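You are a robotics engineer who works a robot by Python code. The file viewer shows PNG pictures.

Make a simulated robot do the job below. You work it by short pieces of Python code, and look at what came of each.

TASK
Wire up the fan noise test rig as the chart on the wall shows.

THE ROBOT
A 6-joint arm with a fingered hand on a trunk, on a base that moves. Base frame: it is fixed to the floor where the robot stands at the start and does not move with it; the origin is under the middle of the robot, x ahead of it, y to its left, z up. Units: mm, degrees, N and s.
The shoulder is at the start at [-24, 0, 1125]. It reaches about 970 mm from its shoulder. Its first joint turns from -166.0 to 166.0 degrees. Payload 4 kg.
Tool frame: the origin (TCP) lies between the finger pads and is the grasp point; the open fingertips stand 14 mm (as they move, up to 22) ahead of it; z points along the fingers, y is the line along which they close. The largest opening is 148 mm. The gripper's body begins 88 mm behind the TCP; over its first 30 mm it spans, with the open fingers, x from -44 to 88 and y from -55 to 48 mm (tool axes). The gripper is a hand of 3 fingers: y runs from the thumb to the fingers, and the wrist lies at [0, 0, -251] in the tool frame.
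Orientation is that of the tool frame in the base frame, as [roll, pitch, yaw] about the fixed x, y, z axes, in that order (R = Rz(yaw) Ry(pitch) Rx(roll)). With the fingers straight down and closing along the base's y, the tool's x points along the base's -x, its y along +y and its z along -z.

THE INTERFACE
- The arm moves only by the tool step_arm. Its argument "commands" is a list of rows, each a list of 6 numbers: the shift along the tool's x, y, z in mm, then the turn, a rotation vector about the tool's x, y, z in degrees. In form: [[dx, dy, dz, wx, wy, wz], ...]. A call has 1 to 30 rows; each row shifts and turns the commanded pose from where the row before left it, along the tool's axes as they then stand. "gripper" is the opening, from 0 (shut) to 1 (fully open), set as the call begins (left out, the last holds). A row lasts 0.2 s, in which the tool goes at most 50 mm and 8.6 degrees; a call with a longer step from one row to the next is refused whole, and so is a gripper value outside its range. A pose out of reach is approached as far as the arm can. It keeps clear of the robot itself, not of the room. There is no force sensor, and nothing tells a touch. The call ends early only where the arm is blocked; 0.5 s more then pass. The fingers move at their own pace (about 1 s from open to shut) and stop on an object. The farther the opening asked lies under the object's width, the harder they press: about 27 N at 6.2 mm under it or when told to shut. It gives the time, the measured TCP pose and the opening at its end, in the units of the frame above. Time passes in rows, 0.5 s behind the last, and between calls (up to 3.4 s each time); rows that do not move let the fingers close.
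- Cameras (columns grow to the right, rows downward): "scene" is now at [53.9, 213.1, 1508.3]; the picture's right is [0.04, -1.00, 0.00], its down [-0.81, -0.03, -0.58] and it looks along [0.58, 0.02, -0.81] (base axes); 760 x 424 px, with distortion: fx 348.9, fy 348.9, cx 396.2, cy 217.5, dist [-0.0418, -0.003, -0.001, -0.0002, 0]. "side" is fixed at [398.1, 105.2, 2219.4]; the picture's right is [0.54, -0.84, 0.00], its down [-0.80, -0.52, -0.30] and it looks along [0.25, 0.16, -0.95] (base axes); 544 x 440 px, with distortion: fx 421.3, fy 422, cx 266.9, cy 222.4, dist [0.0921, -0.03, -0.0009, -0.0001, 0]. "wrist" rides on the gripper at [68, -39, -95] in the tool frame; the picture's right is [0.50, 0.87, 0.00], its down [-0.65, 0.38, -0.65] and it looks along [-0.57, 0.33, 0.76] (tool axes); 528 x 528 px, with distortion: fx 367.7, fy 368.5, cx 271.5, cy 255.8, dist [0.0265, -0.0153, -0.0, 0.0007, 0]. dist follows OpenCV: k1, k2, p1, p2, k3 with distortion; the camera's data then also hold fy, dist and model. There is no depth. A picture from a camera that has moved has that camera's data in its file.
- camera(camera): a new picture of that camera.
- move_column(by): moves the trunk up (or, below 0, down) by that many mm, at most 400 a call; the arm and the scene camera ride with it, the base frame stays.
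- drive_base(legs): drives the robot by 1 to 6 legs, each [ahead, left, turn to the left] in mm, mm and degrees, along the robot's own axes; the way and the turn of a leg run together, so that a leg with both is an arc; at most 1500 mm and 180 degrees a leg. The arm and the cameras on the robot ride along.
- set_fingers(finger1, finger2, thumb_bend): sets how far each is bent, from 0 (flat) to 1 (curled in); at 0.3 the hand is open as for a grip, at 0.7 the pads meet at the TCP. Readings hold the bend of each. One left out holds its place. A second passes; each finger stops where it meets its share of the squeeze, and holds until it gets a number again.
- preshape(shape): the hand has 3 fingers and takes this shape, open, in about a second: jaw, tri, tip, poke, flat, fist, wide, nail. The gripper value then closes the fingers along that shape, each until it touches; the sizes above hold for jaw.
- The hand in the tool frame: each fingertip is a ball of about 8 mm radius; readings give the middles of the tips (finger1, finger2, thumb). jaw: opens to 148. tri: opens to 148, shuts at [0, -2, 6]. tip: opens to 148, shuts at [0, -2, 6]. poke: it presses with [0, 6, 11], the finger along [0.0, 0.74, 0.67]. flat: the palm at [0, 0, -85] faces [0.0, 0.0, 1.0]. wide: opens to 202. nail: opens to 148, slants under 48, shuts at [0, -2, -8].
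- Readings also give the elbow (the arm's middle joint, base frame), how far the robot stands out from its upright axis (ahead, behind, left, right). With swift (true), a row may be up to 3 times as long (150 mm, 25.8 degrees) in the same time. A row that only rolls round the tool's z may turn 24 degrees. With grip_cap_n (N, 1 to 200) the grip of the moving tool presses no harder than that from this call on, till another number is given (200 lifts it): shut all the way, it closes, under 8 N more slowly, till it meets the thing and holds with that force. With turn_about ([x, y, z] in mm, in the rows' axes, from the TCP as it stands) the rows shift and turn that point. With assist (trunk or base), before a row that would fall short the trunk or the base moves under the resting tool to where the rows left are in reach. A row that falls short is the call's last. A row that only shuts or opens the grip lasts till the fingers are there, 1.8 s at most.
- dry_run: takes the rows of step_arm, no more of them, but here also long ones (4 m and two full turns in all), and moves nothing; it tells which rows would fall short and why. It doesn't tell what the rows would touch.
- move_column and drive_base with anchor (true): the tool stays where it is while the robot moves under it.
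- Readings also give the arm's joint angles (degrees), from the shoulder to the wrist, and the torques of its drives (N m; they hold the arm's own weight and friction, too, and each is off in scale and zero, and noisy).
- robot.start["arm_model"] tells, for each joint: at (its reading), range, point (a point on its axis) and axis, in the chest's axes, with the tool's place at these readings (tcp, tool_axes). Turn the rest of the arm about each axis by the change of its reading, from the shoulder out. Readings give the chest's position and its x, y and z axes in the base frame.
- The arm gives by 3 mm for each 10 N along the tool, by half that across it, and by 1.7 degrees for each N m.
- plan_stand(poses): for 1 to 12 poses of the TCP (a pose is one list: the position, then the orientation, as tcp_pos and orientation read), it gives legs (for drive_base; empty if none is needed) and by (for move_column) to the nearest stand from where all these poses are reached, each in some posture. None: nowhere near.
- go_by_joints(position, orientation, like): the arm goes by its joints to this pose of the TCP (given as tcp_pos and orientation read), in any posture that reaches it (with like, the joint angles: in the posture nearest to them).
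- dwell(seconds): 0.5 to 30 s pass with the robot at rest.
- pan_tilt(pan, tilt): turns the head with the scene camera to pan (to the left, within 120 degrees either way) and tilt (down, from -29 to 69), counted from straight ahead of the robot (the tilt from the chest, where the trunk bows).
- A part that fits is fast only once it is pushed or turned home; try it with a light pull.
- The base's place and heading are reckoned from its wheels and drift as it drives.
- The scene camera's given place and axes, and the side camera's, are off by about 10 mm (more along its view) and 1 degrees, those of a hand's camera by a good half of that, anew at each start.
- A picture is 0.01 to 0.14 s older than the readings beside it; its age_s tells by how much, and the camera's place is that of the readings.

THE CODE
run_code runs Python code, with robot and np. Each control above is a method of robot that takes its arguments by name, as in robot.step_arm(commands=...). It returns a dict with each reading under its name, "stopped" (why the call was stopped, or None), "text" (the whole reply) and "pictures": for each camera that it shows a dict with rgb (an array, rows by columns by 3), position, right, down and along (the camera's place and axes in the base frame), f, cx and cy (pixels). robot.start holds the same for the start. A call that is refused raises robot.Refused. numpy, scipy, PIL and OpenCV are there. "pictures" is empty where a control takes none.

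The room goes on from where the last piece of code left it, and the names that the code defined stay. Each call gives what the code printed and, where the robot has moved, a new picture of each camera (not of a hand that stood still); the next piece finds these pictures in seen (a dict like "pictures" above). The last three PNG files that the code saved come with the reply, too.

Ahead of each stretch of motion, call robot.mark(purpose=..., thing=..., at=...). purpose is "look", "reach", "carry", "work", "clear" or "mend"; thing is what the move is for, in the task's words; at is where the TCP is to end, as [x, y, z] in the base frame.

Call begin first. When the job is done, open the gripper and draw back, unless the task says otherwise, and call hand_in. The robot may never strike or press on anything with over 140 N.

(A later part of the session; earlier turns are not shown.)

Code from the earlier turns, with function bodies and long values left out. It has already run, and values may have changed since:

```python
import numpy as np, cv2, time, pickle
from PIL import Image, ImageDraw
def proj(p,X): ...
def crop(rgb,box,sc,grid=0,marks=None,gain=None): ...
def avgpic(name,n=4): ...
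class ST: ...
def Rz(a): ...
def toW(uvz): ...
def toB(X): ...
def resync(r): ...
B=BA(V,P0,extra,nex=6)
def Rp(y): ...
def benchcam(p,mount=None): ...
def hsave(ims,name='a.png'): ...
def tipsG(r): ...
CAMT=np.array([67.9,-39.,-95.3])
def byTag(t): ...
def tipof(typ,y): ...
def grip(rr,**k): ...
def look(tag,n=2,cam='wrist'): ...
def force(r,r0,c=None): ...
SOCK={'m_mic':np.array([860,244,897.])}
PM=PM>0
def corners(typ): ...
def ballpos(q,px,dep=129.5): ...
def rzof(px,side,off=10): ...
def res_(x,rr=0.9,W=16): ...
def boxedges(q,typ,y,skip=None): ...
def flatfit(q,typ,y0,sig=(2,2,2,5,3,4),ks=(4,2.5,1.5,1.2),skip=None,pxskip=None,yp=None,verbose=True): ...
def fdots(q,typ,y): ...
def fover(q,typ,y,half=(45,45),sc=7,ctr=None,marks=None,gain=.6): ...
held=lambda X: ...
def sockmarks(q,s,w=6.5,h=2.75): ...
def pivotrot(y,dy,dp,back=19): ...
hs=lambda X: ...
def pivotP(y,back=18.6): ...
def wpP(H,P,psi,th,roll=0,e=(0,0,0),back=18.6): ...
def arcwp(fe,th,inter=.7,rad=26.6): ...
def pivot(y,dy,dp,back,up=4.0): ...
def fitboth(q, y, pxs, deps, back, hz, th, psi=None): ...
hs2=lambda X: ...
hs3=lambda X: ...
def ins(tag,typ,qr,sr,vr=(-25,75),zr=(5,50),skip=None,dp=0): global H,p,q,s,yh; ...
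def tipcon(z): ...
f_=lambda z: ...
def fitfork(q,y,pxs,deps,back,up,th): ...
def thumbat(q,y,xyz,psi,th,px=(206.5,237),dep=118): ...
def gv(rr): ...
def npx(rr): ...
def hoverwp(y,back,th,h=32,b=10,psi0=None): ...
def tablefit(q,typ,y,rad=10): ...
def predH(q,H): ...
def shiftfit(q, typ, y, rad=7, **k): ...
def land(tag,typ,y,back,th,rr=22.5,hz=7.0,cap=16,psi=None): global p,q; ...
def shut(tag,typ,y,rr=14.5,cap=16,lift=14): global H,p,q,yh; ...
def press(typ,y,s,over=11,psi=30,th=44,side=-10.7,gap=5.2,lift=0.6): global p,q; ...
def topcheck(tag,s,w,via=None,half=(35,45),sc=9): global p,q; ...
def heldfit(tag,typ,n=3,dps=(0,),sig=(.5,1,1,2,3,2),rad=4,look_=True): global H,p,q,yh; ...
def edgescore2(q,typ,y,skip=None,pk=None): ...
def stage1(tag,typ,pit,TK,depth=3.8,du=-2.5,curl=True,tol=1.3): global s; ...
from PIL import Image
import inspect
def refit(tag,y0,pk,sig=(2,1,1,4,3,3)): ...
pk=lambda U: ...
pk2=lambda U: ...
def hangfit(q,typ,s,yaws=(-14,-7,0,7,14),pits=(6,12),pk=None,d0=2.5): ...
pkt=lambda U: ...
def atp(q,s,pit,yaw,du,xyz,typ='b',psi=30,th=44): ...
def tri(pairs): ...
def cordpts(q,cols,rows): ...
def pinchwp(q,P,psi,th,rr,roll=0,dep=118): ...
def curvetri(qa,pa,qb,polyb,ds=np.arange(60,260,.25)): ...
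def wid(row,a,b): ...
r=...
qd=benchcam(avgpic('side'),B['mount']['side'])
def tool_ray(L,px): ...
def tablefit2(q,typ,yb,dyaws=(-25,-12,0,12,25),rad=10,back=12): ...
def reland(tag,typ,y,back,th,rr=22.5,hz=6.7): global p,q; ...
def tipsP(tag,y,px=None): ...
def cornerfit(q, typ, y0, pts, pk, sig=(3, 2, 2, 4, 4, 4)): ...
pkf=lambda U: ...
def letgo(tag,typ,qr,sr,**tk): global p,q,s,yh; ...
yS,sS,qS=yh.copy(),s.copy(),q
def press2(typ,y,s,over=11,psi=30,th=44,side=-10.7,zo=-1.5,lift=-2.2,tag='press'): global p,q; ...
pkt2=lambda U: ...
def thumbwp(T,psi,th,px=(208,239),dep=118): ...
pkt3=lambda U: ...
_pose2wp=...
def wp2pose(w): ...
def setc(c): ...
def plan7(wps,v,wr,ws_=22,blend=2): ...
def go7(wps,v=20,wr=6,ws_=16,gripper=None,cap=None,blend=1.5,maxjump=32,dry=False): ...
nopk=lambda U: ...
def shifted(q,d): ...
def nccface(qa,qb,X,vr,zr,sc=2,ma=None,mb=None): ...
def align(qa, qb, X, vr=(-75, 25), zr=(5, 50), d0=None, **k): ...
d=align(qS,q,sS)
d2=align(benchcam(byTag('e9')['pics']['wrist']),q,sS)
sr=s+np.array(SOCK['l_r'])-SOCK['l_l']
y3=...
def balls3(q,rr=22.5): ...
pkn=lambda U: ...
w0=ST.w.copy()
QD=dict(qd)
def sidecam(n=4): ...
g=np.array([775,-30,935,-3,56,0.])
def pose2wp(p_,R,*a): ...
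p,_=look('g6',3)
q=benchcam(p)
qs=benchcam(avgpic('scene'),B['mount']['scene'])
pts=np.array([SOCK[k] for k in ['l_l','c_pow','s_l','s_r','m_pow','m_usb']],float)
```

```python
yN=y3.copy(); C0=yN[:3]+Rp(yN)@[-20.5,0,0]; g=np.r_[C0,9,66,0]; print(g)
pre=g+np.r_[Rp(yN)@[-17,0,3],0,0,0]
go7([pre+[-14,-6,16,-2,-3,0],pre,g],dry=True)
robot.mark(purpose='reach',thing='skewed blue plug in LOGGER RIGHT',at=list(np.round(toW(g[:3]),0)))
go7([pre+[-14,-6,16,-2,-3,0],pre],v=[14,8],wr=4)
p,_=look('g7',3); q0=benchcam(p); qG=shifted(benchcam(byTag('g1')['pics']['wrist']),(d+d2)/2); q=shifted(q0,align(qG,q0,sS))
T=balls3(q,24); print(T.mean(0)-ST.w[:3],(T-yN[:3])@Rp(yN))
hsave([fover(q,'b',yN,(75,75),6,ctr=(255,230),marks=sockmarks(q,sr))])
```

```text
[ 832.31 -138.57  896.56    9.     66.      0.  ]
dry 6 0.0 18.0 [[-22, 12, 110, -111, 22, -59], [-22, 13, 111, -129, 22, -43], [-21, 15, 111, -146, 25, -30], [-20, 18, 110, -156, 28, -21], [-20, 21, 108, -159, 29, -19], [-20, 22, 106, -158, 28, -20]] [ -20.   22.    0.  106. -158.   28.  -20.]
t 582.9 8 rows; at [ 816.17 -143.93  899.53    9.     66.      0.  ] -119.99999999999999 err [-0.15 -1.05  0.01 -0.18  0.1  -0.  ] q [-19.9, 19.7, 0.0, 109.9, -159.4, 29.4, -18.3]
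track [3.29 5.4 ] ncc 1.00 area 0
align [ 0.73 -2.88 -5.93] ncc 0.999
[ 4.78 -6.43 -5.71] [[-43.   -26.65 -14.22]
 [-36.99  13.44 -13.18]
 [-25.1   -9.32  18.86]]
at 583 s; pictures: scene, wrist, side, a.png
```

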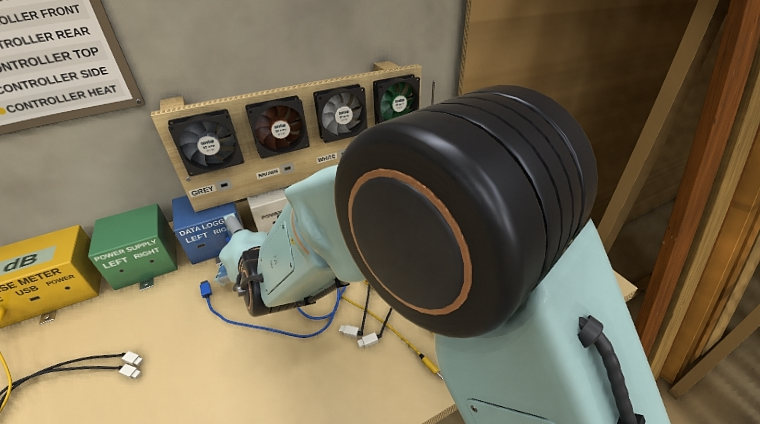

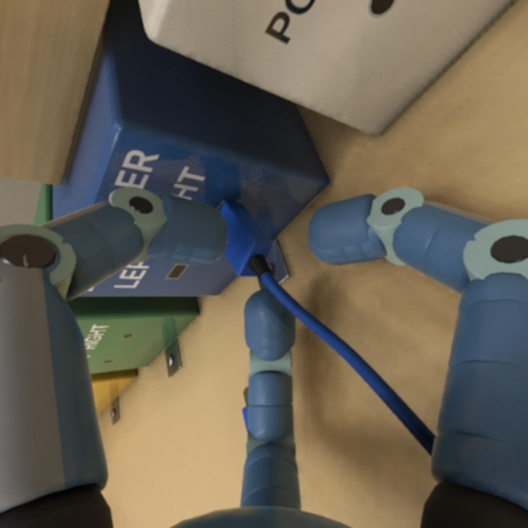

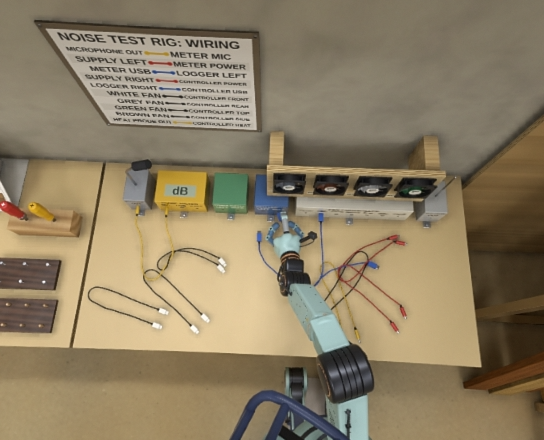

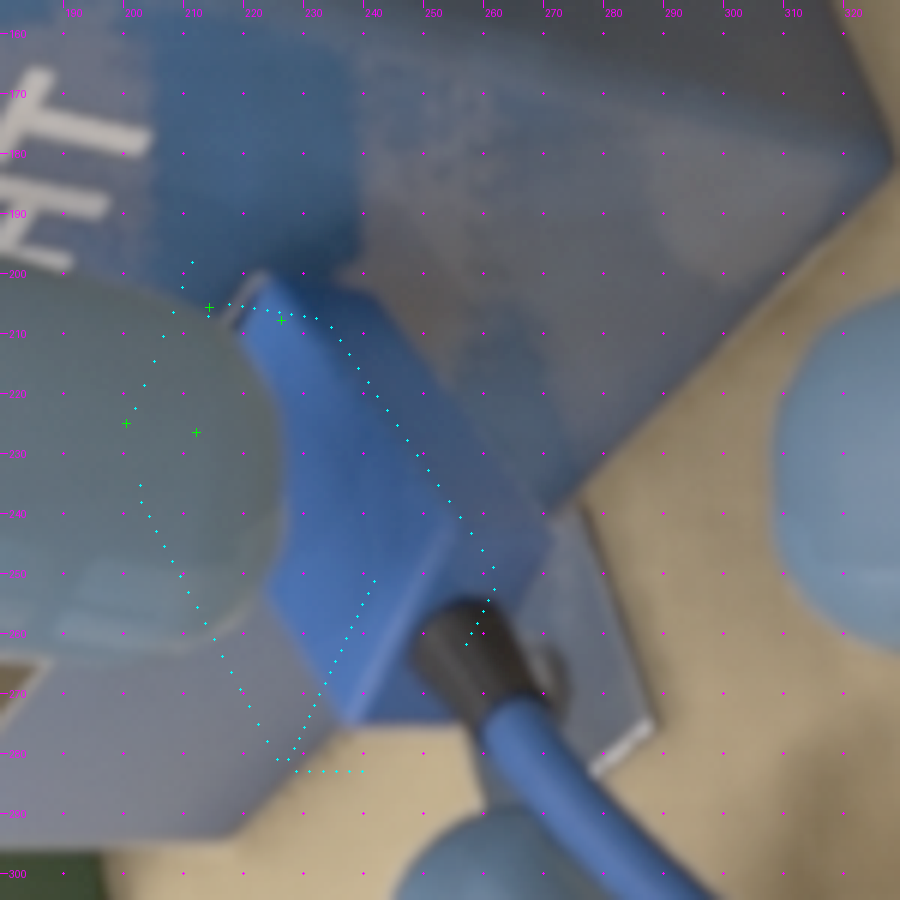

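```python
q9=benchcam(byTag('e9')['pics']['wrist']); q9=shifted(q9,align(qS,q9,sS,zr=(8,50)))
def rect(q,u,v0,v1,z0,z1,sc=5,grid=10,gain=.7):
    V,Z=np.meshgrid(np.arange(v1,v0,-1/sc),np.arange(z1,z0,-1/sc)); uv=proj(q,np.c_[np.full(V.size,u),V.ravel(),Z.ravel()]).reshape(*V.shape,2).astype(np.float32)
    a=cv2.remap(q['rgb'],uv[...,0],uv[...,1],cv2.INTER_CUBIC); im=Image.fromarray((255*(a/255.)**gain).astype(np.uint8)); d=ImageDraw.Draw(im)
    for v in range(int(np.ceil(v0/grid)*grid),int(v1),grid):
        d.text(((v1-v)*sc+1,0),str(v),fill=(255,0,255))
        for z in range(int(np.ceil(z0/grid)*grid),int(z1),grid): X,Y=(v1-v)*sc,(z1-z)*sc; d.ellipse([X-1,Y-1,X+1,Y+1],fill=(255,0,255))
    for z in range(int(np.ceil(z0/grid)*grid),int(z1),grid): d.text((0,(z1-z)*sc-5),str(z),fill=(255,0,255))
    return im
hsave([rect(q9,856.3,-170,-40,850,955,6),rect(q0,856.3,-170,-40,850,955,6)])
Image.fromarray((PM*255).astype(np.uint8)).save('b.png')
```

```text
track [-0.28  0.2 ] ncc 0.94 area 287
align [ 0.37  0.23 -0.28] ncc 0.955
at 583 s; pictures: a.png, b.png
```

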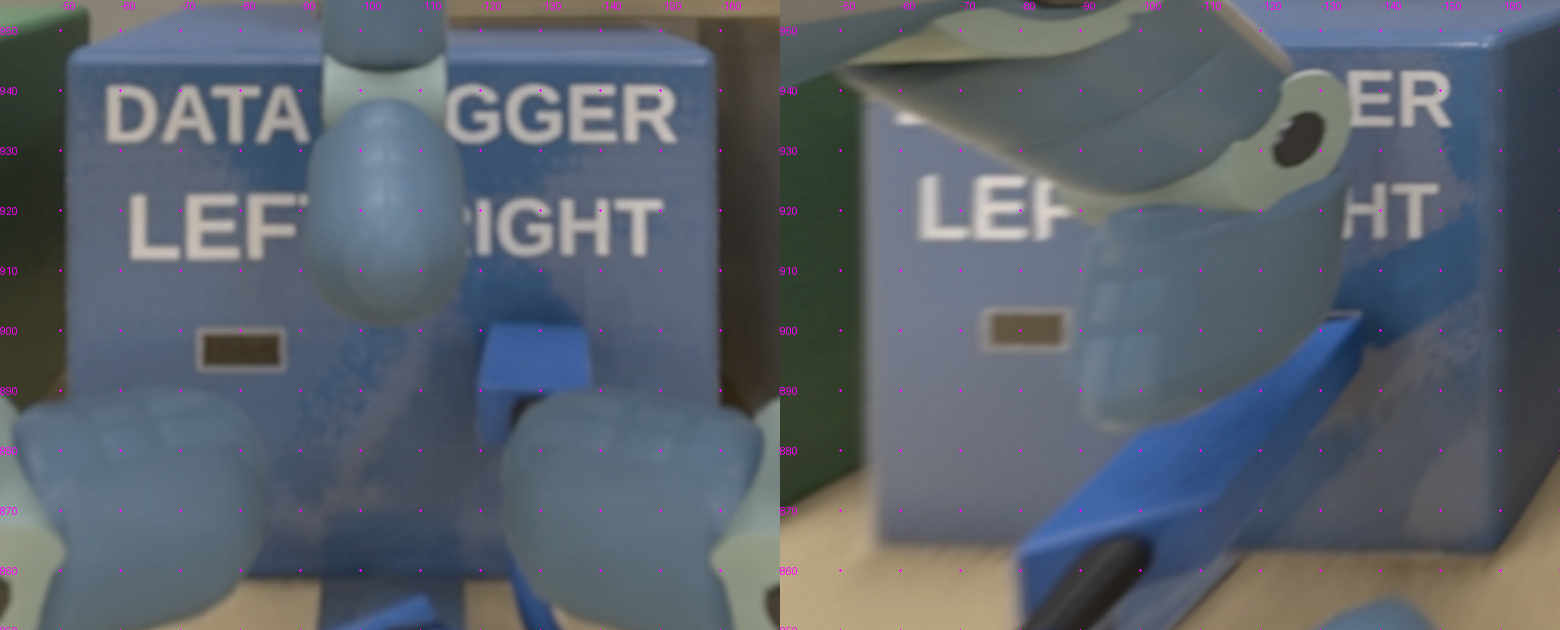

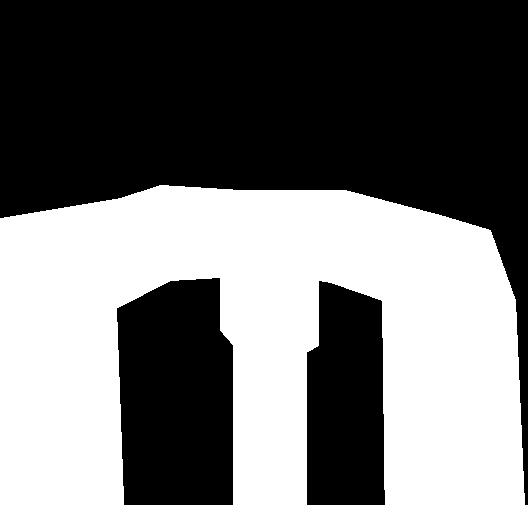

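```python
def fmask(r,pad=5):
    T=np.array(r['fingertips']); rad=np.hypot(T[:,0],T[:,1]); m=np.zeros((528,528),np.uint8)
    def caps(P):
        for a,b in zip(P[:-1],P[1:]):
            for f in np.linspace(0,1,25): c=np.array(a)*(1-f)+np.array(b)*f; cv2.circle(m,(int(c[0]),int(c[1])),int(c[2]+pad),1,-1)
    for k,sg in ((2,-1),(0,1)):
        e=rad[k]-22.5; up_=max(0,-.8*e)
        caps([(267.5+sg*(66+2.75*e),236-1.2*e,31),(267.5+sg*(120+3*e),228-1.3*e,38),(267.5+sg*(237+3.6*e),268-.5*e,47),(267.5+sg*(222+1.5*e),500,58)])
    if r['bend'][1]>.8: caps([(268,301,43),(270,380,30),(270,520,30)])
    else: caps([(270,312+1.6*(rad[1]-22.5),26),(270,400,23),(270,520,29)])
    m[500:]=1; return m.astype(PM.dtype)
def logq(tag): L=byTag(tag); o=benchcam(L['pics']['wrist']); o['mask']=fmask(L['r']); return o
def look2(tag,n=3):
    global p
    p,r=look(tag,n); o=benchcam(p); o['mask']=fmask(ST.r); return o
def align2(qa,qb,X,vr=(-75,25),zr=(5,50),d0=None): return align(qa,qb,X,vr,zr,d0,ma=qa['mask'],mb=qb['mask'])
q9['mask']=fmask(byTag('e9')['r']); q0=logq('g7'); print(PM.dtype)
q=shifted(q0,align2(q9,q0,sS,zr=(-8,50)))
pkm=lambda qq:(lambda U:qq['mask'][np.clip(U[:,1].astype(int),0,527),np.clip(U[:,0].astype(int),0,527)]>0)
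y3=cornerfit(q,'b',yN,dict(rtr=(237.5,275),rtl=(255,240),rbl=(271.5,243),ftl=(223,201),fbl=(241,203)),pkm(q)); print(tipof('b',y3)-sr)
T=balls3(q,24); off=T.mean(0)-ST.w[:3]; print(off,(T-y3[:3])@Rp(y3))
a=q['rgb'].copy(); a[q['mask']>0]//=2
hsave([fover(q,'b',y3,(60,60),6,ctr=(255,230),marks=sockmarks(q,sr)),Image.fromarray(a).resize((720,720))])
```

```text
bool
track [0.4  2.71] ncc 0.63 area 1846
align [-2.59 -3.07 -1.45] ncc 0.896
corners [ 851.93 -131.39  896.33   20.96    1.39    0.89] res 1.0 edges [ 851.17 -132.47  896.7    19.59    1.17   -0.49]
[ 2.82  0.52 -0.02]
[ 1.46 -6.61 -1.23] [[-46.14 -24.9   -8.71]
 [-39.42  15.08  -8.16]
 [-27.31  -7.59  23.86]]
at 583 s; pictures: a.png
```

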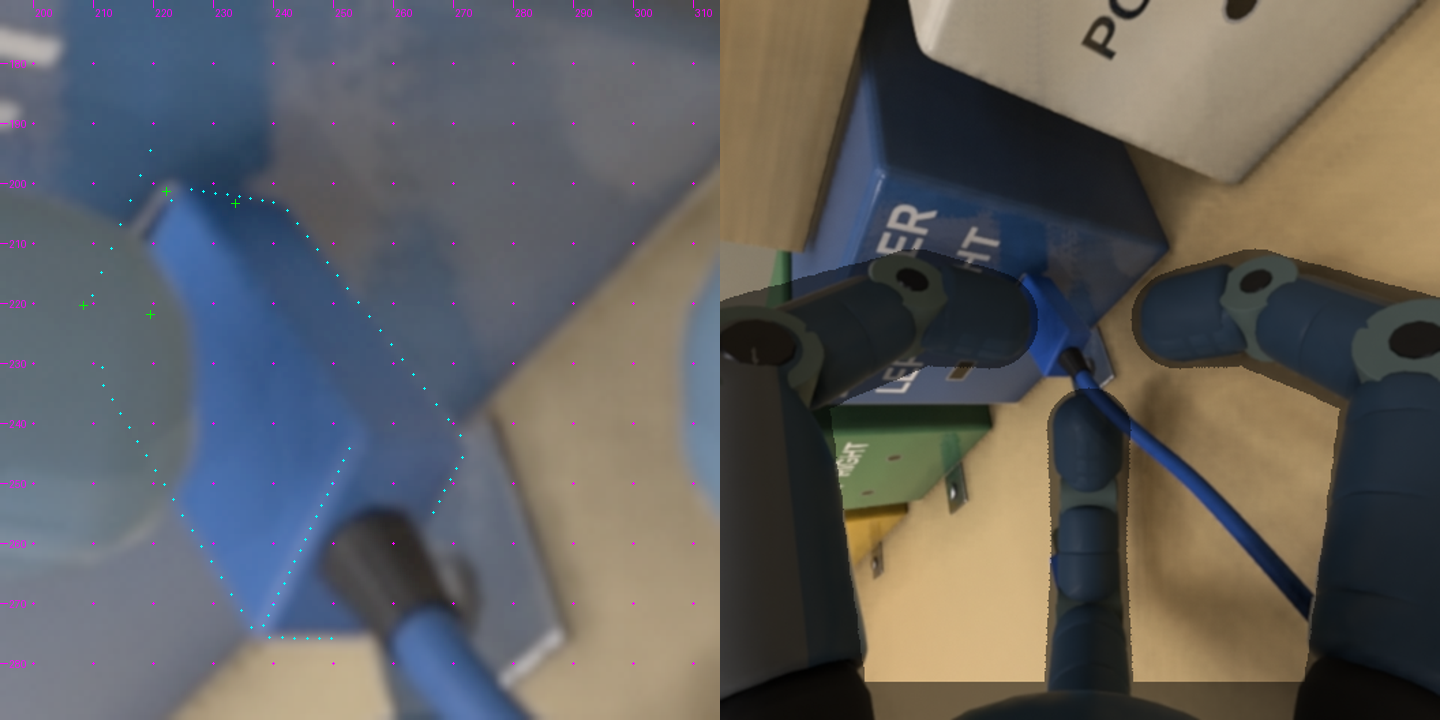

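```python
C0=y3[:3]+Rp(y3)@[-20.5,0,0]; g=np.r_[C0-off,10,66,0]; print(g)
go7([g+np.r_[Rp(y3)@[-9,0,0],0,0,0],g],v=[6,5],wr=3)
q0=look2('g8'); q=shifted(q0,align2(q9,q0,sS,zr=(-8,50))); T=balls3(q,24); e=(T.mean(0)-C0); print('off target',e,(T-y3[:3])@Rp(y3)); r0=ST.r
if np.abs(e).max()<2.5:
    grip(8,grip_cap_n=25)
    q0=look2('g9'); q=shifted(q0,align2(q9,q0,sS,zr=(-8,50))); print(ST.r['fingertips'],ST.r['width'],force(ST.r,r0)[0])
hsave([fover(q,'b',y3,(70,70),7,ctr=(268,250),marks=sockmarks(q,sr))])
```

```text
[ 830.41 -132.72  897.51   10.     66.      0.  ]
t 584.2 5 rows; at [ 830.41 -132.72  897.51   10.     66.      0.  ] -119.99999999999999 err [ 0.89 -0.06 -1.07 -0.18  0.1   0.1 ] q [-20.4, 21.7, 0.0, 106.5, -158.9, 28.1, -19.1]
track [-0.02  2.7 ] ncc 0.40 area 2488
align [-3.8  -3.55 -0.62] ncc 0.863
off target [-1.17  1.22  0.14] [[-29.43 -17.7  -10.85]
 [-23.27  22.37 -10.37]
 [-10.89  -0.06  21.71]]
t 585.5 [ -8.47  16.32  -8.1   10.11  -0.29  -8.2   -8.75 -14.35  -8.6 ]
track [0.16 2.47] ncc 0.68 area 1841
align [-2.67 -2.83 -1.12] ncc 0.899
[[15.5, 9.9, -8.1], [-8.9, 4.8, -8.2], [0.4, -16.8, -8.6]] 14.0 [ 0.33 -1.29 -0.02]
at 586 s; pictures: scene, wrist, side, a.png
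```

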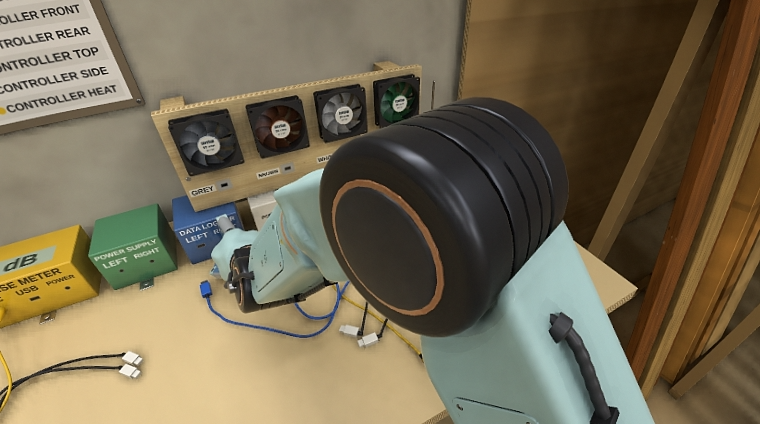

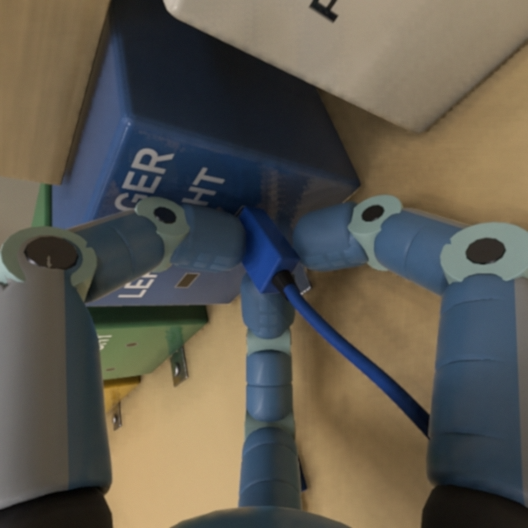

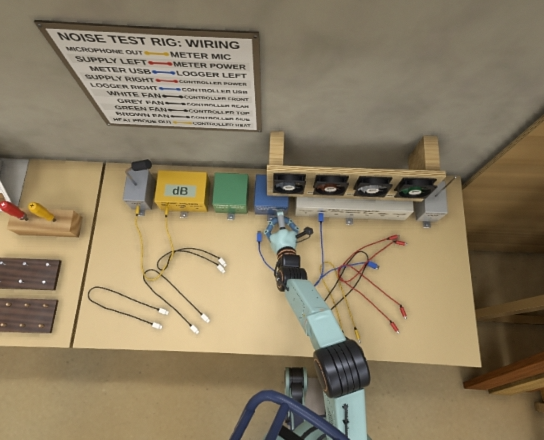

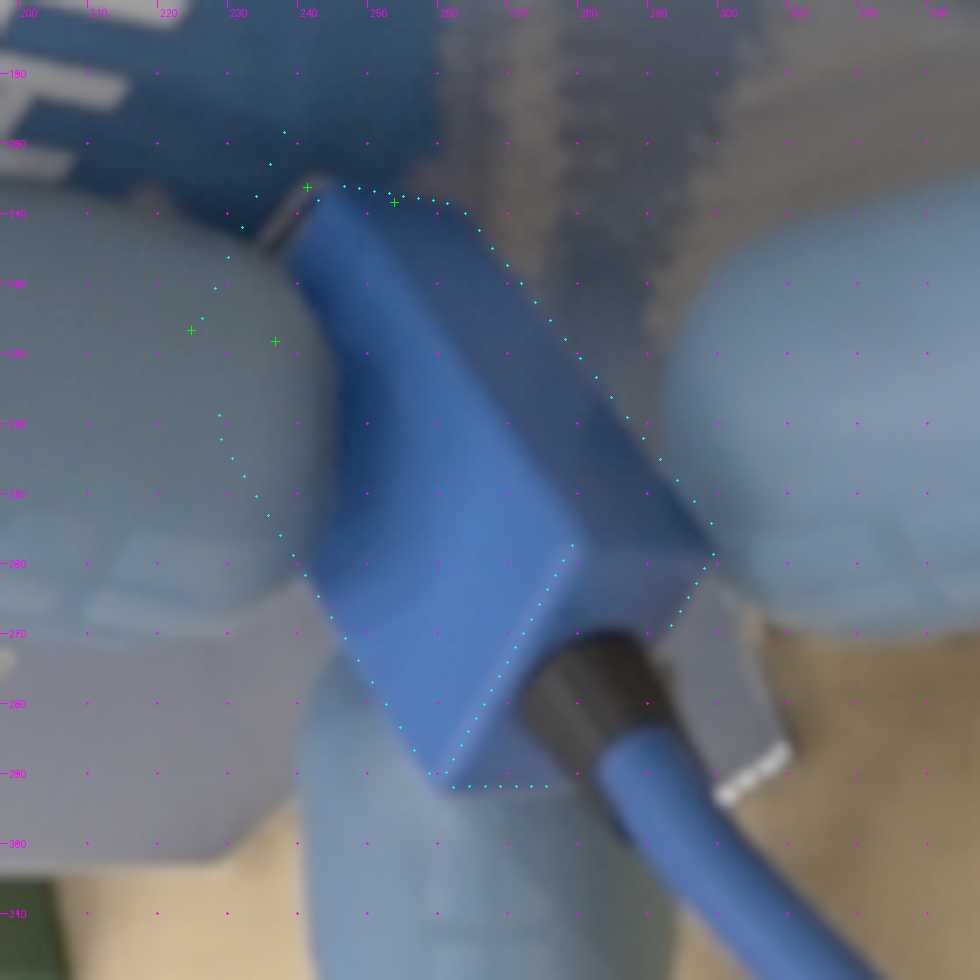

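```python
def tipsC(r):
    # fingertips in camera axes, from the readings and the calibrated mount
    from scipy.spatial.transform import Rotation as Rot
    R=Rot.from_euler('xyz',r['orientation'],degrees=True).as_matrix(); Tw=np.array(r['fingertips'])@R.T+r['tcp_pos']; return np.array([toB(t) for t in Tw])
q5=logq('g5'); r5=byTag('g5')['r']
hsave([crop(q5['rgb'],(225,195,345,315),7,grid=10,gain=.7,marks=proj(q5,tipsC(r5))),crop(q0['rgb'],(205,195,345,315),7,grid=10,gain=.7,marks=proj(q0,tipsC(ST.r)))])
for qq,rr in ((q5,r5),(q0,ST.r),(logq('g1'),byTag('g1')['r']),(logq('f6'),byTag('f6')['r'])): Tt=tipsC(rr); print(proj(qq,Tt).ravel(),(Tt-qq['position'])@qq['along'])
y4=flatfit(q,'b',y3,sig=(3,3,3,3,3,3),ks=(2,1.5,1.2),pxskip=pkm(q)); print((tipsC(ST.r)+q['position']-q0['position']-y4[:3])@Rp(y4))
```

```text
[309.34 258.76 268.1  305.3  233.08 263.67] [120.67 137.3  121.95]
[319.6  259.55 269.11 298.85 225.22 260.65] [119.83 131.95 119.25]
[332.9  254.12 274.77 322.99 214.82 255.97] [118.91 142.05 119.21]
[324.94 248.8  265.72 317.7  201.89 252.61] [116.9  139.52 118.16]
flat [ 851.24 -132.35  896.46   18.4     0.97   -2.12] +- [0.57 0.56 0.51 0.8  0.73 1.58] n 27 med 0.10
[[-29.78  -8.94 -10.71]
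 [-24.11  14.69  -5.18]
 [-16.88   3.49  14.19]]
at 586 s; pictures: a.png
```

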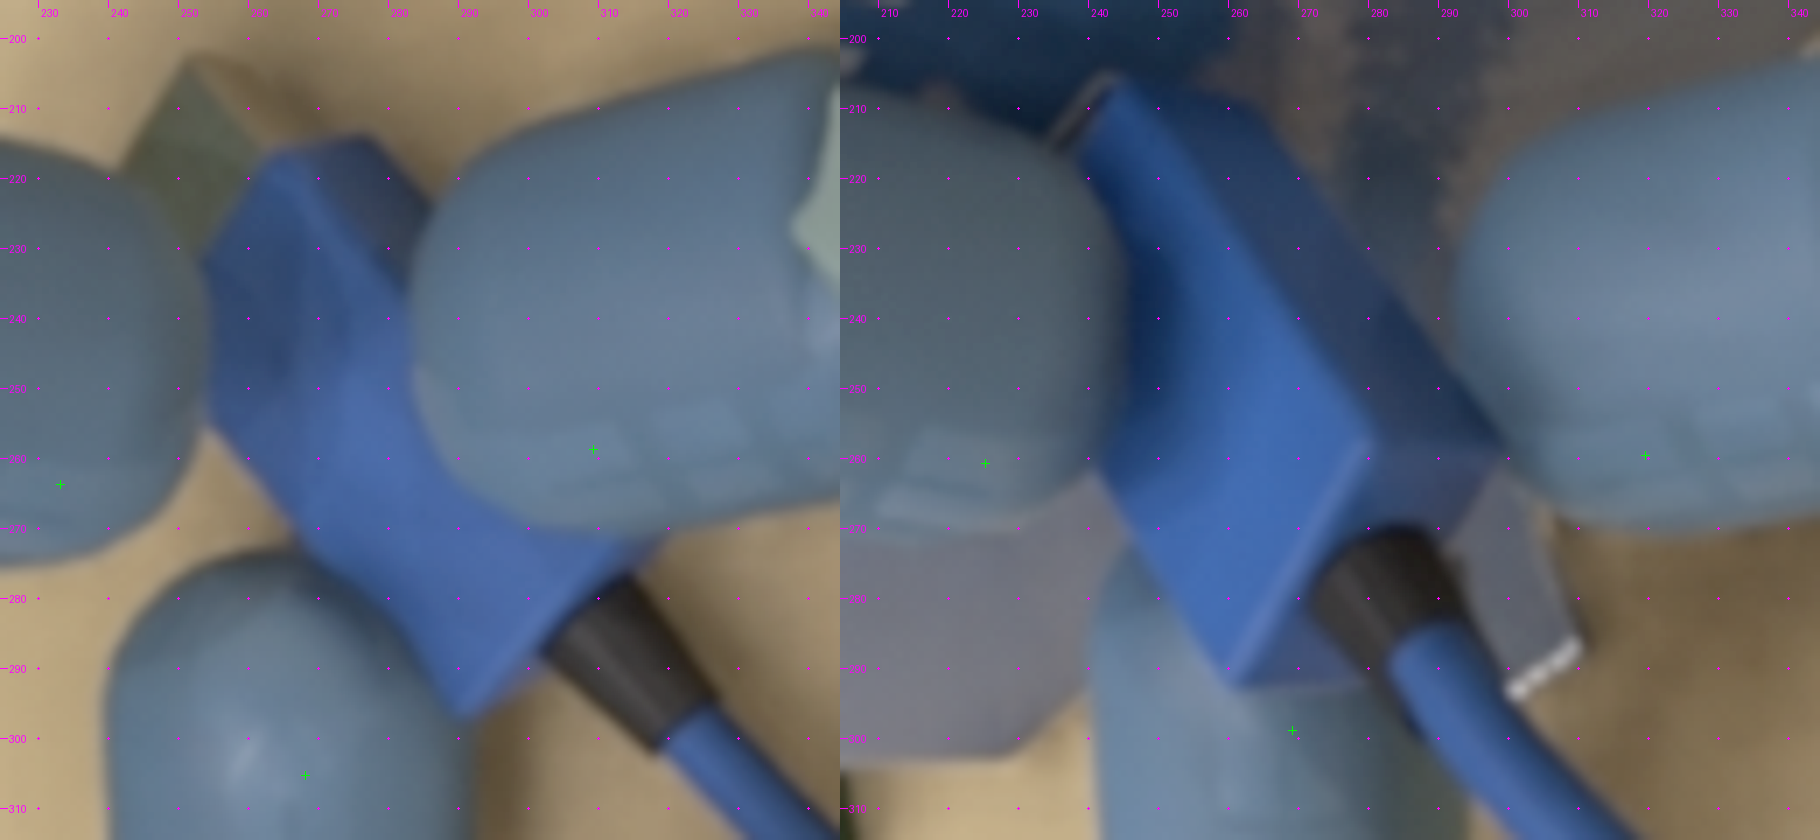

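```python
from scipy.spatial.transform import Rotation as Rot
def Rb_of(r): return Rz(-ST.ang)@Rot.from_euler('xyz',r['orientation'],degrees=True).as_matrix()
qRef=[logq('e9'),logq('f11'),logq('e4')]; qRef[0]=q9
for i in (1,2): qRef[i]=shifted(qRef[i],align2(q9,qRef[i],sS,zr=(5,50)))
data=[]
import io,contextlib
for t in ['e4','e5b','e5e','e7','e8','e9','e10','e11','f8','f9','f11','f12','f13','g1','g2','g3','g4']:
    qq=logq(t); r_=byTag(t)['r']
    with contextlib.redirect_stdout(io.StringIO()):
        ds=[align2(qq_,qq,sS,zr=(5,50),d0=(None if t[0]!='g' else np.array([-1.5,-1.2,-2.5]))) for qq_ in qRef[:2]]
        nc=nccface(q9,shifted(qq,ds[0]),sS,(-75,25),(5,50),ma=q9['mask'],mb=qq['mask'])[0]
    dd=np.mean(ds,0); data.append((t,qq['position']+dd,toB(np.array(r_['tcp_pos'])),Rb_of(r_))); print(t,np.round(ds[0],1),np.round(ds[1],1),'%.2f'%nc)
A=np.vstack([np.c_[R_,np.eye(3)] for _,_,_,R_ in data]); b=np.concatenate([c-p_ for _,c,p_,_ in data])
x=np.linalg.lstsq(A,b,rcond=None)[0]; print('mount in tool',x[:3],'world',x[3:],'sd',np.sqrt(np.diag(np.linalg.inv(A.T@A)))*np.std(A@x-b)); print(np.round((A@x-b).reshape(-1,3),1).tolist())
qq=logq('e9'); print('present mount',Rb_of(byTag('e9')['r']).T@(qq['position']-toB(np.array(byTag('e9')['r']['tcp_pos']))),CAMT)
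```

```text
track [0.05 0.04] ncc 0.95 area 1869
align [-0.28  0.03 -0.05] ncc 0.955
track [ 1.21 -0.2 ] ncc 0.94 area 1520
align [-0.14 -1.16  0.19] ncc 0.957
e4 [-0.1 -1.2  0.2] [-0.4 -1.1  0.2] 0.96
e5b [0.7 0.5 0.6] [0.4 0.6 0.6] 0.95
e5e [ 1.  -0.4 -1.1] [ 0.6 -0.3 -1.1] 0.94
e7 [-1.  -2.7  0.6] [-1.3 -2.7  0.5] 0.96
e8 [-0.5 -1.8  0.1] [-1.  -1.9 -0. ] 0.96
e9 [ 0.4  0.2 -0.3] [ 0.3  0.2 -0.3] 1.00
e10 [ 0.1 -3.3  0. ] [ 0.4 -3.1  0.1] 0.97
e11 [ 0.6 -2.9  0.3] [ 0.9 -2.7  0.3] 0.97
f8 [ 0.7 -0.2 -0.3] [ 0.7 -0.1 -0.3] 0.97
f9 [ 1.3 -1.9  0. ] [ 1.1 -1.8  0. ] 0.96
f11 [-0.3  0.  -0.1] [-0.3  0.  -0.1] 0.95
f12 [-1.8 -2.5 -0.3] [-2.5 -2.6 -0.4] 0.96
f13 [ 1.1 -2.3 -0.7] [ 0.6 -2.3 -0.8] 0.94
g1 [-2.7 -0.8 -3.4] [-2.6 -0.8 -3.4] 0.96
g2 [-1.1 -2.1 -1.7] [-0.9 -2.  -1.7] 0.93
g3 [-1.4 -1.8 -2.5] [-1.2 -1.7 -2.5] 0.93
g4 [-0.7 -1.  -1.9] [-0.5 -0.9 -1.9] 0.92
mount in tool [  76.03  -42.56 -102.56] world [ 3.13 -1.03 -3.53] sd [0.32 0.29 0.81 0.66 0.32 0.56]
[[-1.5, 1.0, 0.7], [-0.8, 0.9, 0.1], [-0.4, -0.2, 0.5], [-0.2, 0.2, -0.0], [-1.1, 0.4, 0.4], [1.1, -2.0, 0.8], [-0.0, -0.1, -1.0], [0.6, 1.3, -0.7], [0.5, -0.5, 0.1], [-1.1, 0.4, 0.4], [-0.8, -0.5, -0.3], [2.7, 0.3, -0.2], [0.8, -0.3, -0.3], [0.2, 0.2, -1.2], [-0.6, -1.0, 0.2], [0.3, -0.5, 0.4], [0.2, 0.3, 0.2]]
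present mount [ 76.45 -41.99 -98.21] [ 67.9 -39.  -95.3]
at 586 s; pictures: none, as the robot has not moved
```

```python
def balls3(q,rr=22.5):
    e=(rr-22.5)*2.58; return np.array([ballpos(q,(325.5+e,237),123.5),ballpos(q,(269,306+1.55*(rr-22.5)),145.5+(rr-22.5)),ballpos(q,(209.5-e,237.5),123.5)])
w0=ST.w.copy(); r0=ST.r; cen=ST.w[:3]+np.array([1.5,-6.6,-1.2])+[3,3.8,-3.4]
yF=np.r_[0,0,0,-.6,0,0.]; yF[:3]=sr+(3.3-7.9)*Rp(yF)[:,0]
Gp=y4[:3]+Rp(y4)@[-20,0,0]; Gf=yF[:3]+Rp(yF)@[-20,0,0]; dps=-13
w1=w0+np.r_[Gf-Gp+(np.eye(3)-Rz(dps))@(Gp-cen),dps,0,0]; print(Gp-cen,w1-w0)
robot.mark(purpose='work',thing='blue plug into LOGGER RIGHT',at=list(np.round(toW(w1[:3]+[10,0,0]),0)))
go7([w1+[1,0,0,0,0,0]],v=2.5,wr=3)
q0=look2('g10'); q=shifted(q0,align2(q9,q0,sS,zr=(-8,50),d0=np.array([-2.7,-2.8,-1.1])))
y5=hangfit(q,'b',sr,yaws=(-5,2,9),pits=(-4,3),pk=pkm(q),d0=3.5); print(ST.r['fingertips'],force(ST.r,r0)[0])
hsave([fover(q,'b',y5,(70,70),7,ctr=(268,250),marks=sockmarks(q,sr))])
```

```text
[-2.65 -3.14  3.21] [ -0.42   7.91   0.76 -13.     0.     0.  ]
t 587.2 6 rows; at [ 830.99 -124.81  898.27   -3.     66.      0.  ] -119.99999999999999 err [-1.4  -1.19  3.94  0.02  0.4  -0.  ] q [-26.8, 23.8, 0.0, 102.7, -127.7, 35.9, -40.1]
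align [-3.31 -1.63 -2.3 ] ncc 0.916
hanging [ 7.27 -5.24 -0.51] tip-socket [3.87 0.6  0.3 ] score 26.98267611518754
[[6.1, 6.1, -11.6], [-5.8, 4.1, -10.1], [0.0, -15.8, -6.7]] [ 2.13  3.73 -6.  ]
at 587 s; pictures: scene, wrist, side, a.png
```

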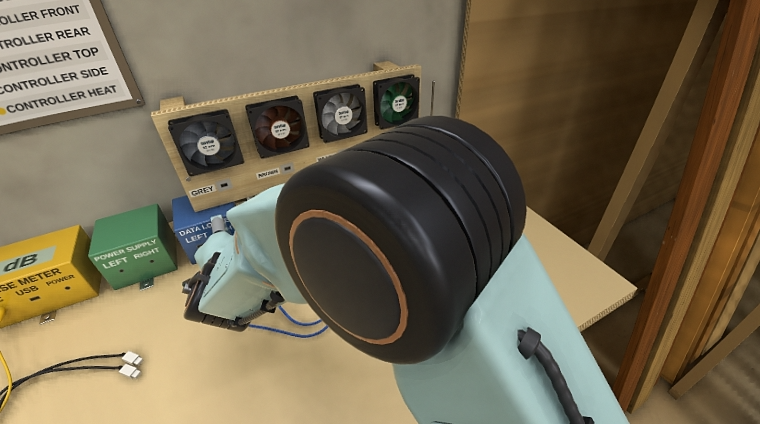

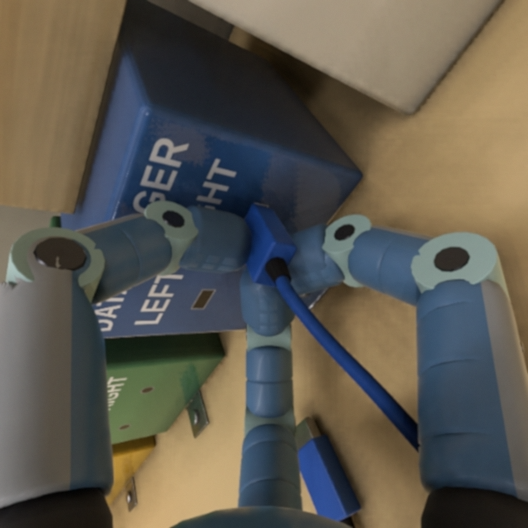

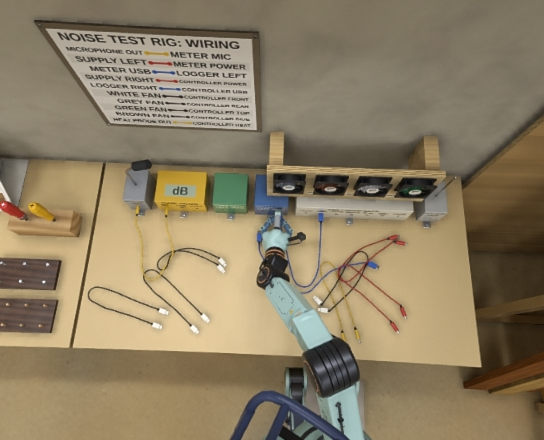

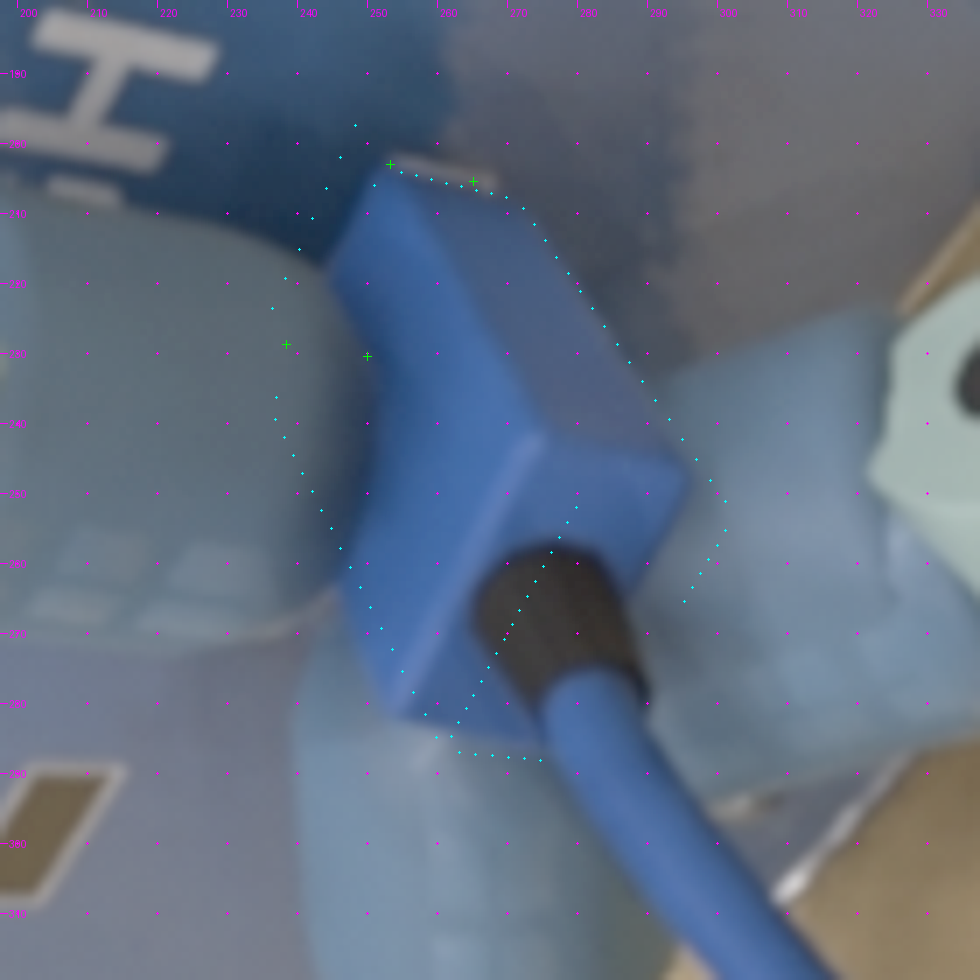

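```python
y5=cornerfit(q,'b',y5,dict(rtl=(274.5,241.5),rbl=(296,247.5),rtr=(253.5,281.5),ftl=(252.5,204),fbl=(269,207.5)),lambda U:U[:,0]<251); print(tipof('b',y5)-sr)
def tipsV(q,r):
    # fingertip centres in the frame of picture q, from the readings and the fingers' seen place
    T=np.array(r['fingertips'])-np.array([76.0,-42.6,-105.3]); Rt=Rb_of(r); return q['position']+T@Rt.T
print((tipsV(q,ST.r)-y5[:3])@Rp(y5),proj(q,tipsV(q,ST.r)))
for t in ('g1','f6','e9'): qq=logq(t); print(proj(qq,tipsV(qq,byTag(t)['r'])).ravel())
hsave([fover(q,'b',y5,(60,60),7,ctr=(268,250),marks=sockmarks(q,sr))])
```

```text
corners [ 853.53 -129.22  896.82   11.06  -11.15    1.79] res 1.6 edges [ 850.35 -131.35  898.49   11.72  -13.26    1.13]
[ 2.08  0.54 -0.2 ]
[[-19.97   1.58 -10.01]
 [-15.26  12.58  -7.86]
 [-10.13   4.53  10.85]] [[292.14 262.28]
 [269.98 278.68]
 [227.93 240.87]]
[322.77 235.56 267.97 305.31 208.85 237.39]
[326.36 232.91 269.15 301.67 208.76 236.72]
[324.52 235.81 266.57 304.43 211.35 237.17]
at 587 s; pictures: a.png
```

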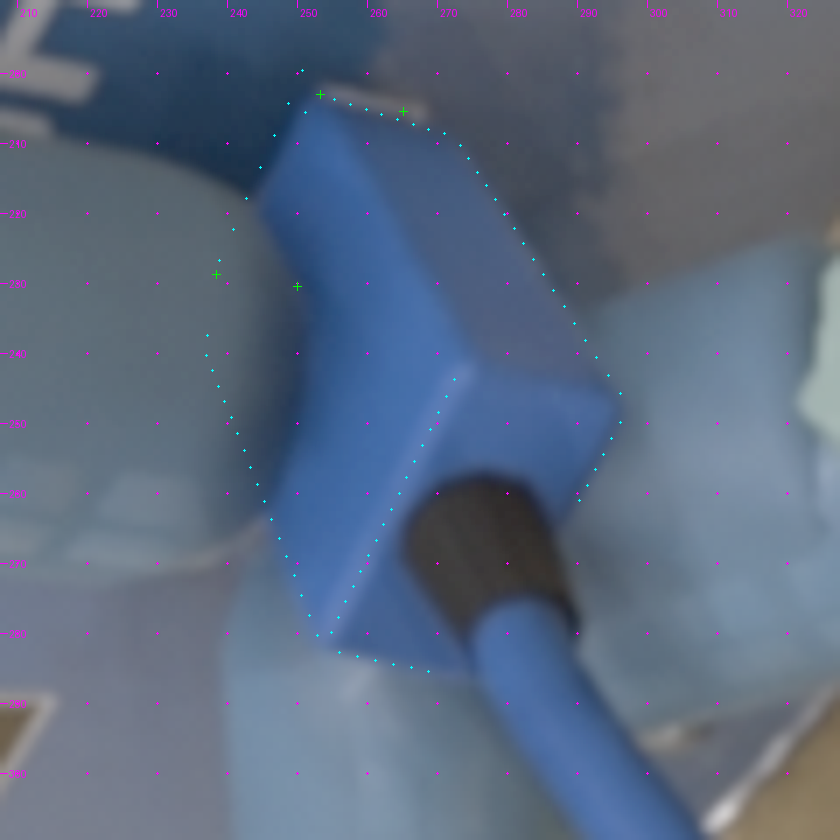

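```python
w0=ST.w.copy()
go7([w0+[1,4.5,-6.5,-7,7,0]],v=2.5,wr=2.5)
q0=look2('g11'); q=shifted(q0,align2(q9,q0,sS,zr=(-8,50),d0=np.array([-3.3,-1.6,-2.3])))
y6=hangfit(q,'b',sr,yaws=(-4,3,9),pits=(-8,-2,4),pk=lambda U:U[:,0]<249,d0=3); print((tipsV(q,ST.r)-y6[:3])@Rp(y6),force(ST.r,r0)[0])
hsave([fover(q,'b',y6,(60,60),7,ctr=(268,250),marks=sockmarks(q,sr))])
```

```text
t 588.5 5 rows; at [ 831.99 -120.31  891.77  -10.     73.      0.  ] -119.99999999999999 err [-1.09 -1.93  6.27 -0.18  0.8   0.3 ] q [-30.2, 28.7, 0.0, 101.2, -125.8, 50.1, -36.5]
align [-1.04 -1.01 -1.97] ncc 0.935
hanging [ 1.03 -4.93  0.32] tip-socket [ 2.52  0.53 -0.16] score 26.38575320620703
[[-19.03   2.22 -10.68]
 [-15.24  13.25  -7.64]
 [ -9.43   5.38  10.49]] [  3.64   5.03 -13.5 ]
at 589 s; pictures: scene, wrist, side, a.png
```

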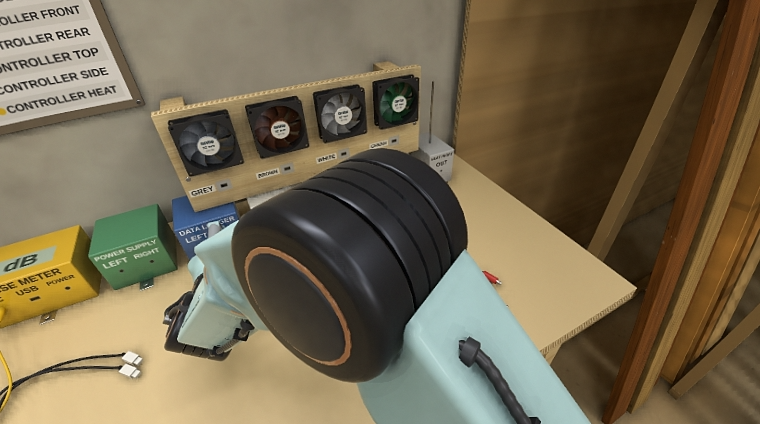

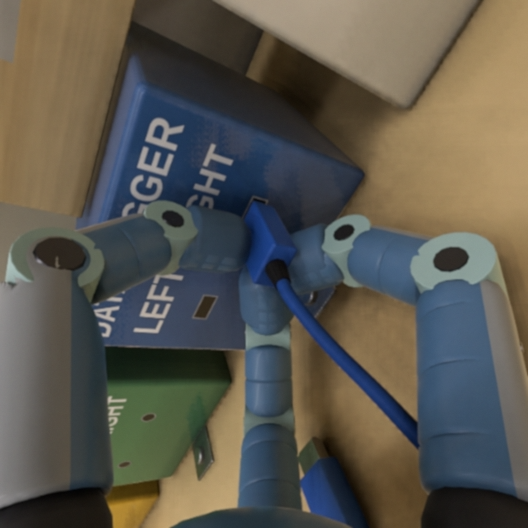

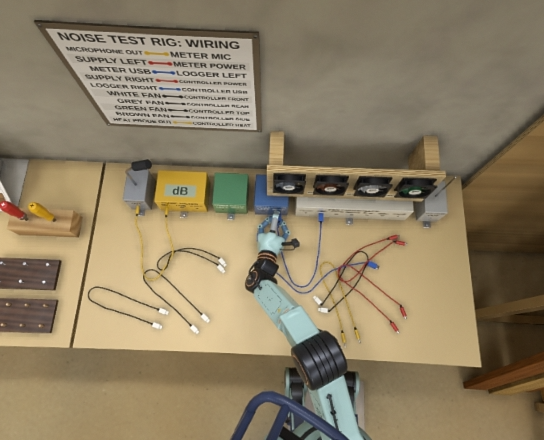

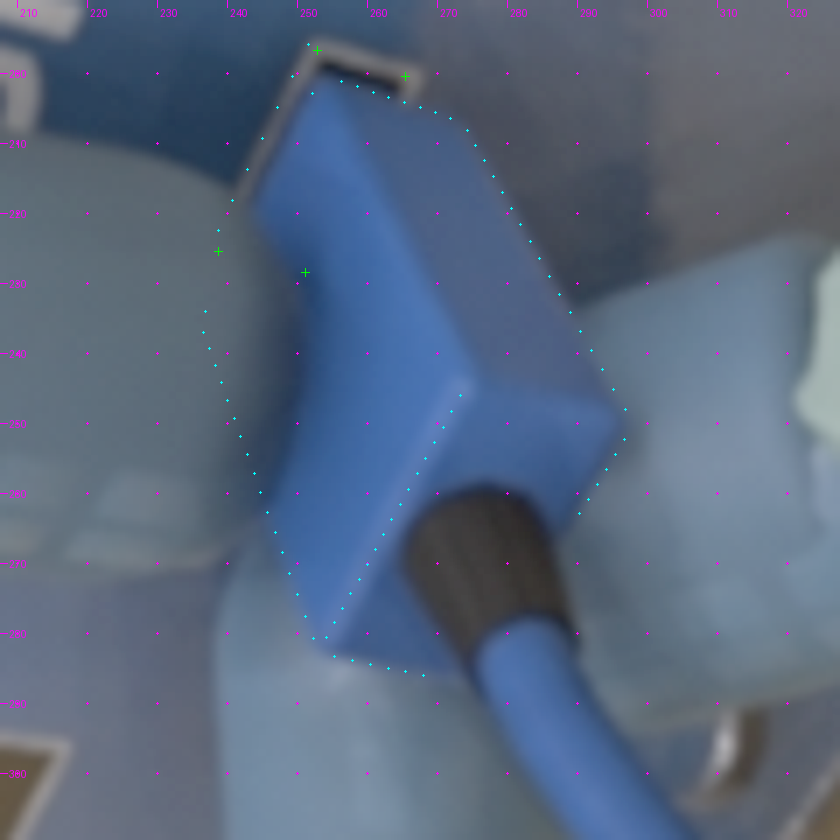

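```python
w0=ST.w.copy()
go7([w0+[1,-1.5,3,-1,3,0],w0+[12,-1.5,3,-1,3,0]],v=2.5,wr=2.5,blend=1)
q0=look2('g12'); q=shifted(q0,align2(q9,q0,sS,zr=(-8,50),d0=np.array([-1,-1,-2.])))
y6=hangfit(q,'b',sr,yaws=(-3,2),pits=(-4,1),pk=lambda U:U[:,0]<249,d0=6.5); print((tipsV(q,ST.r)-y6[:3])@Rp(y6),force(ST.r,r0)[0])
hsave([fover(q,'b',y6,(60,60),7,ctr=(268,250),marks=sockmarks(q,sr))])
```

```text
t 590.2 7 rows; at [ 843.99 -121.81  894.77  -11.     76.      0.  ] -120.0 err [-4.36  1.77  3.3   0.22  0.5   0.1 ] q [-30.3, 30.6, 0.0, 99.6, -127.3, 52.8, -35.2]
align [-0.91  0.39 -2.11] ncc 0.939
hanging [-6.95 -4.51 -2.74] tip-socket [ 6.46 -1.38  0.04] score 24.909086337166855
[[-16.86   4.39  -9.4 ]
 [-14.64  13.17  -5.73]
 [ -9.03   6.85  11.13]] [ 9.32 -1.73 -7.04]
at 590 s; pictures: scene, wrist, side, a.png
```

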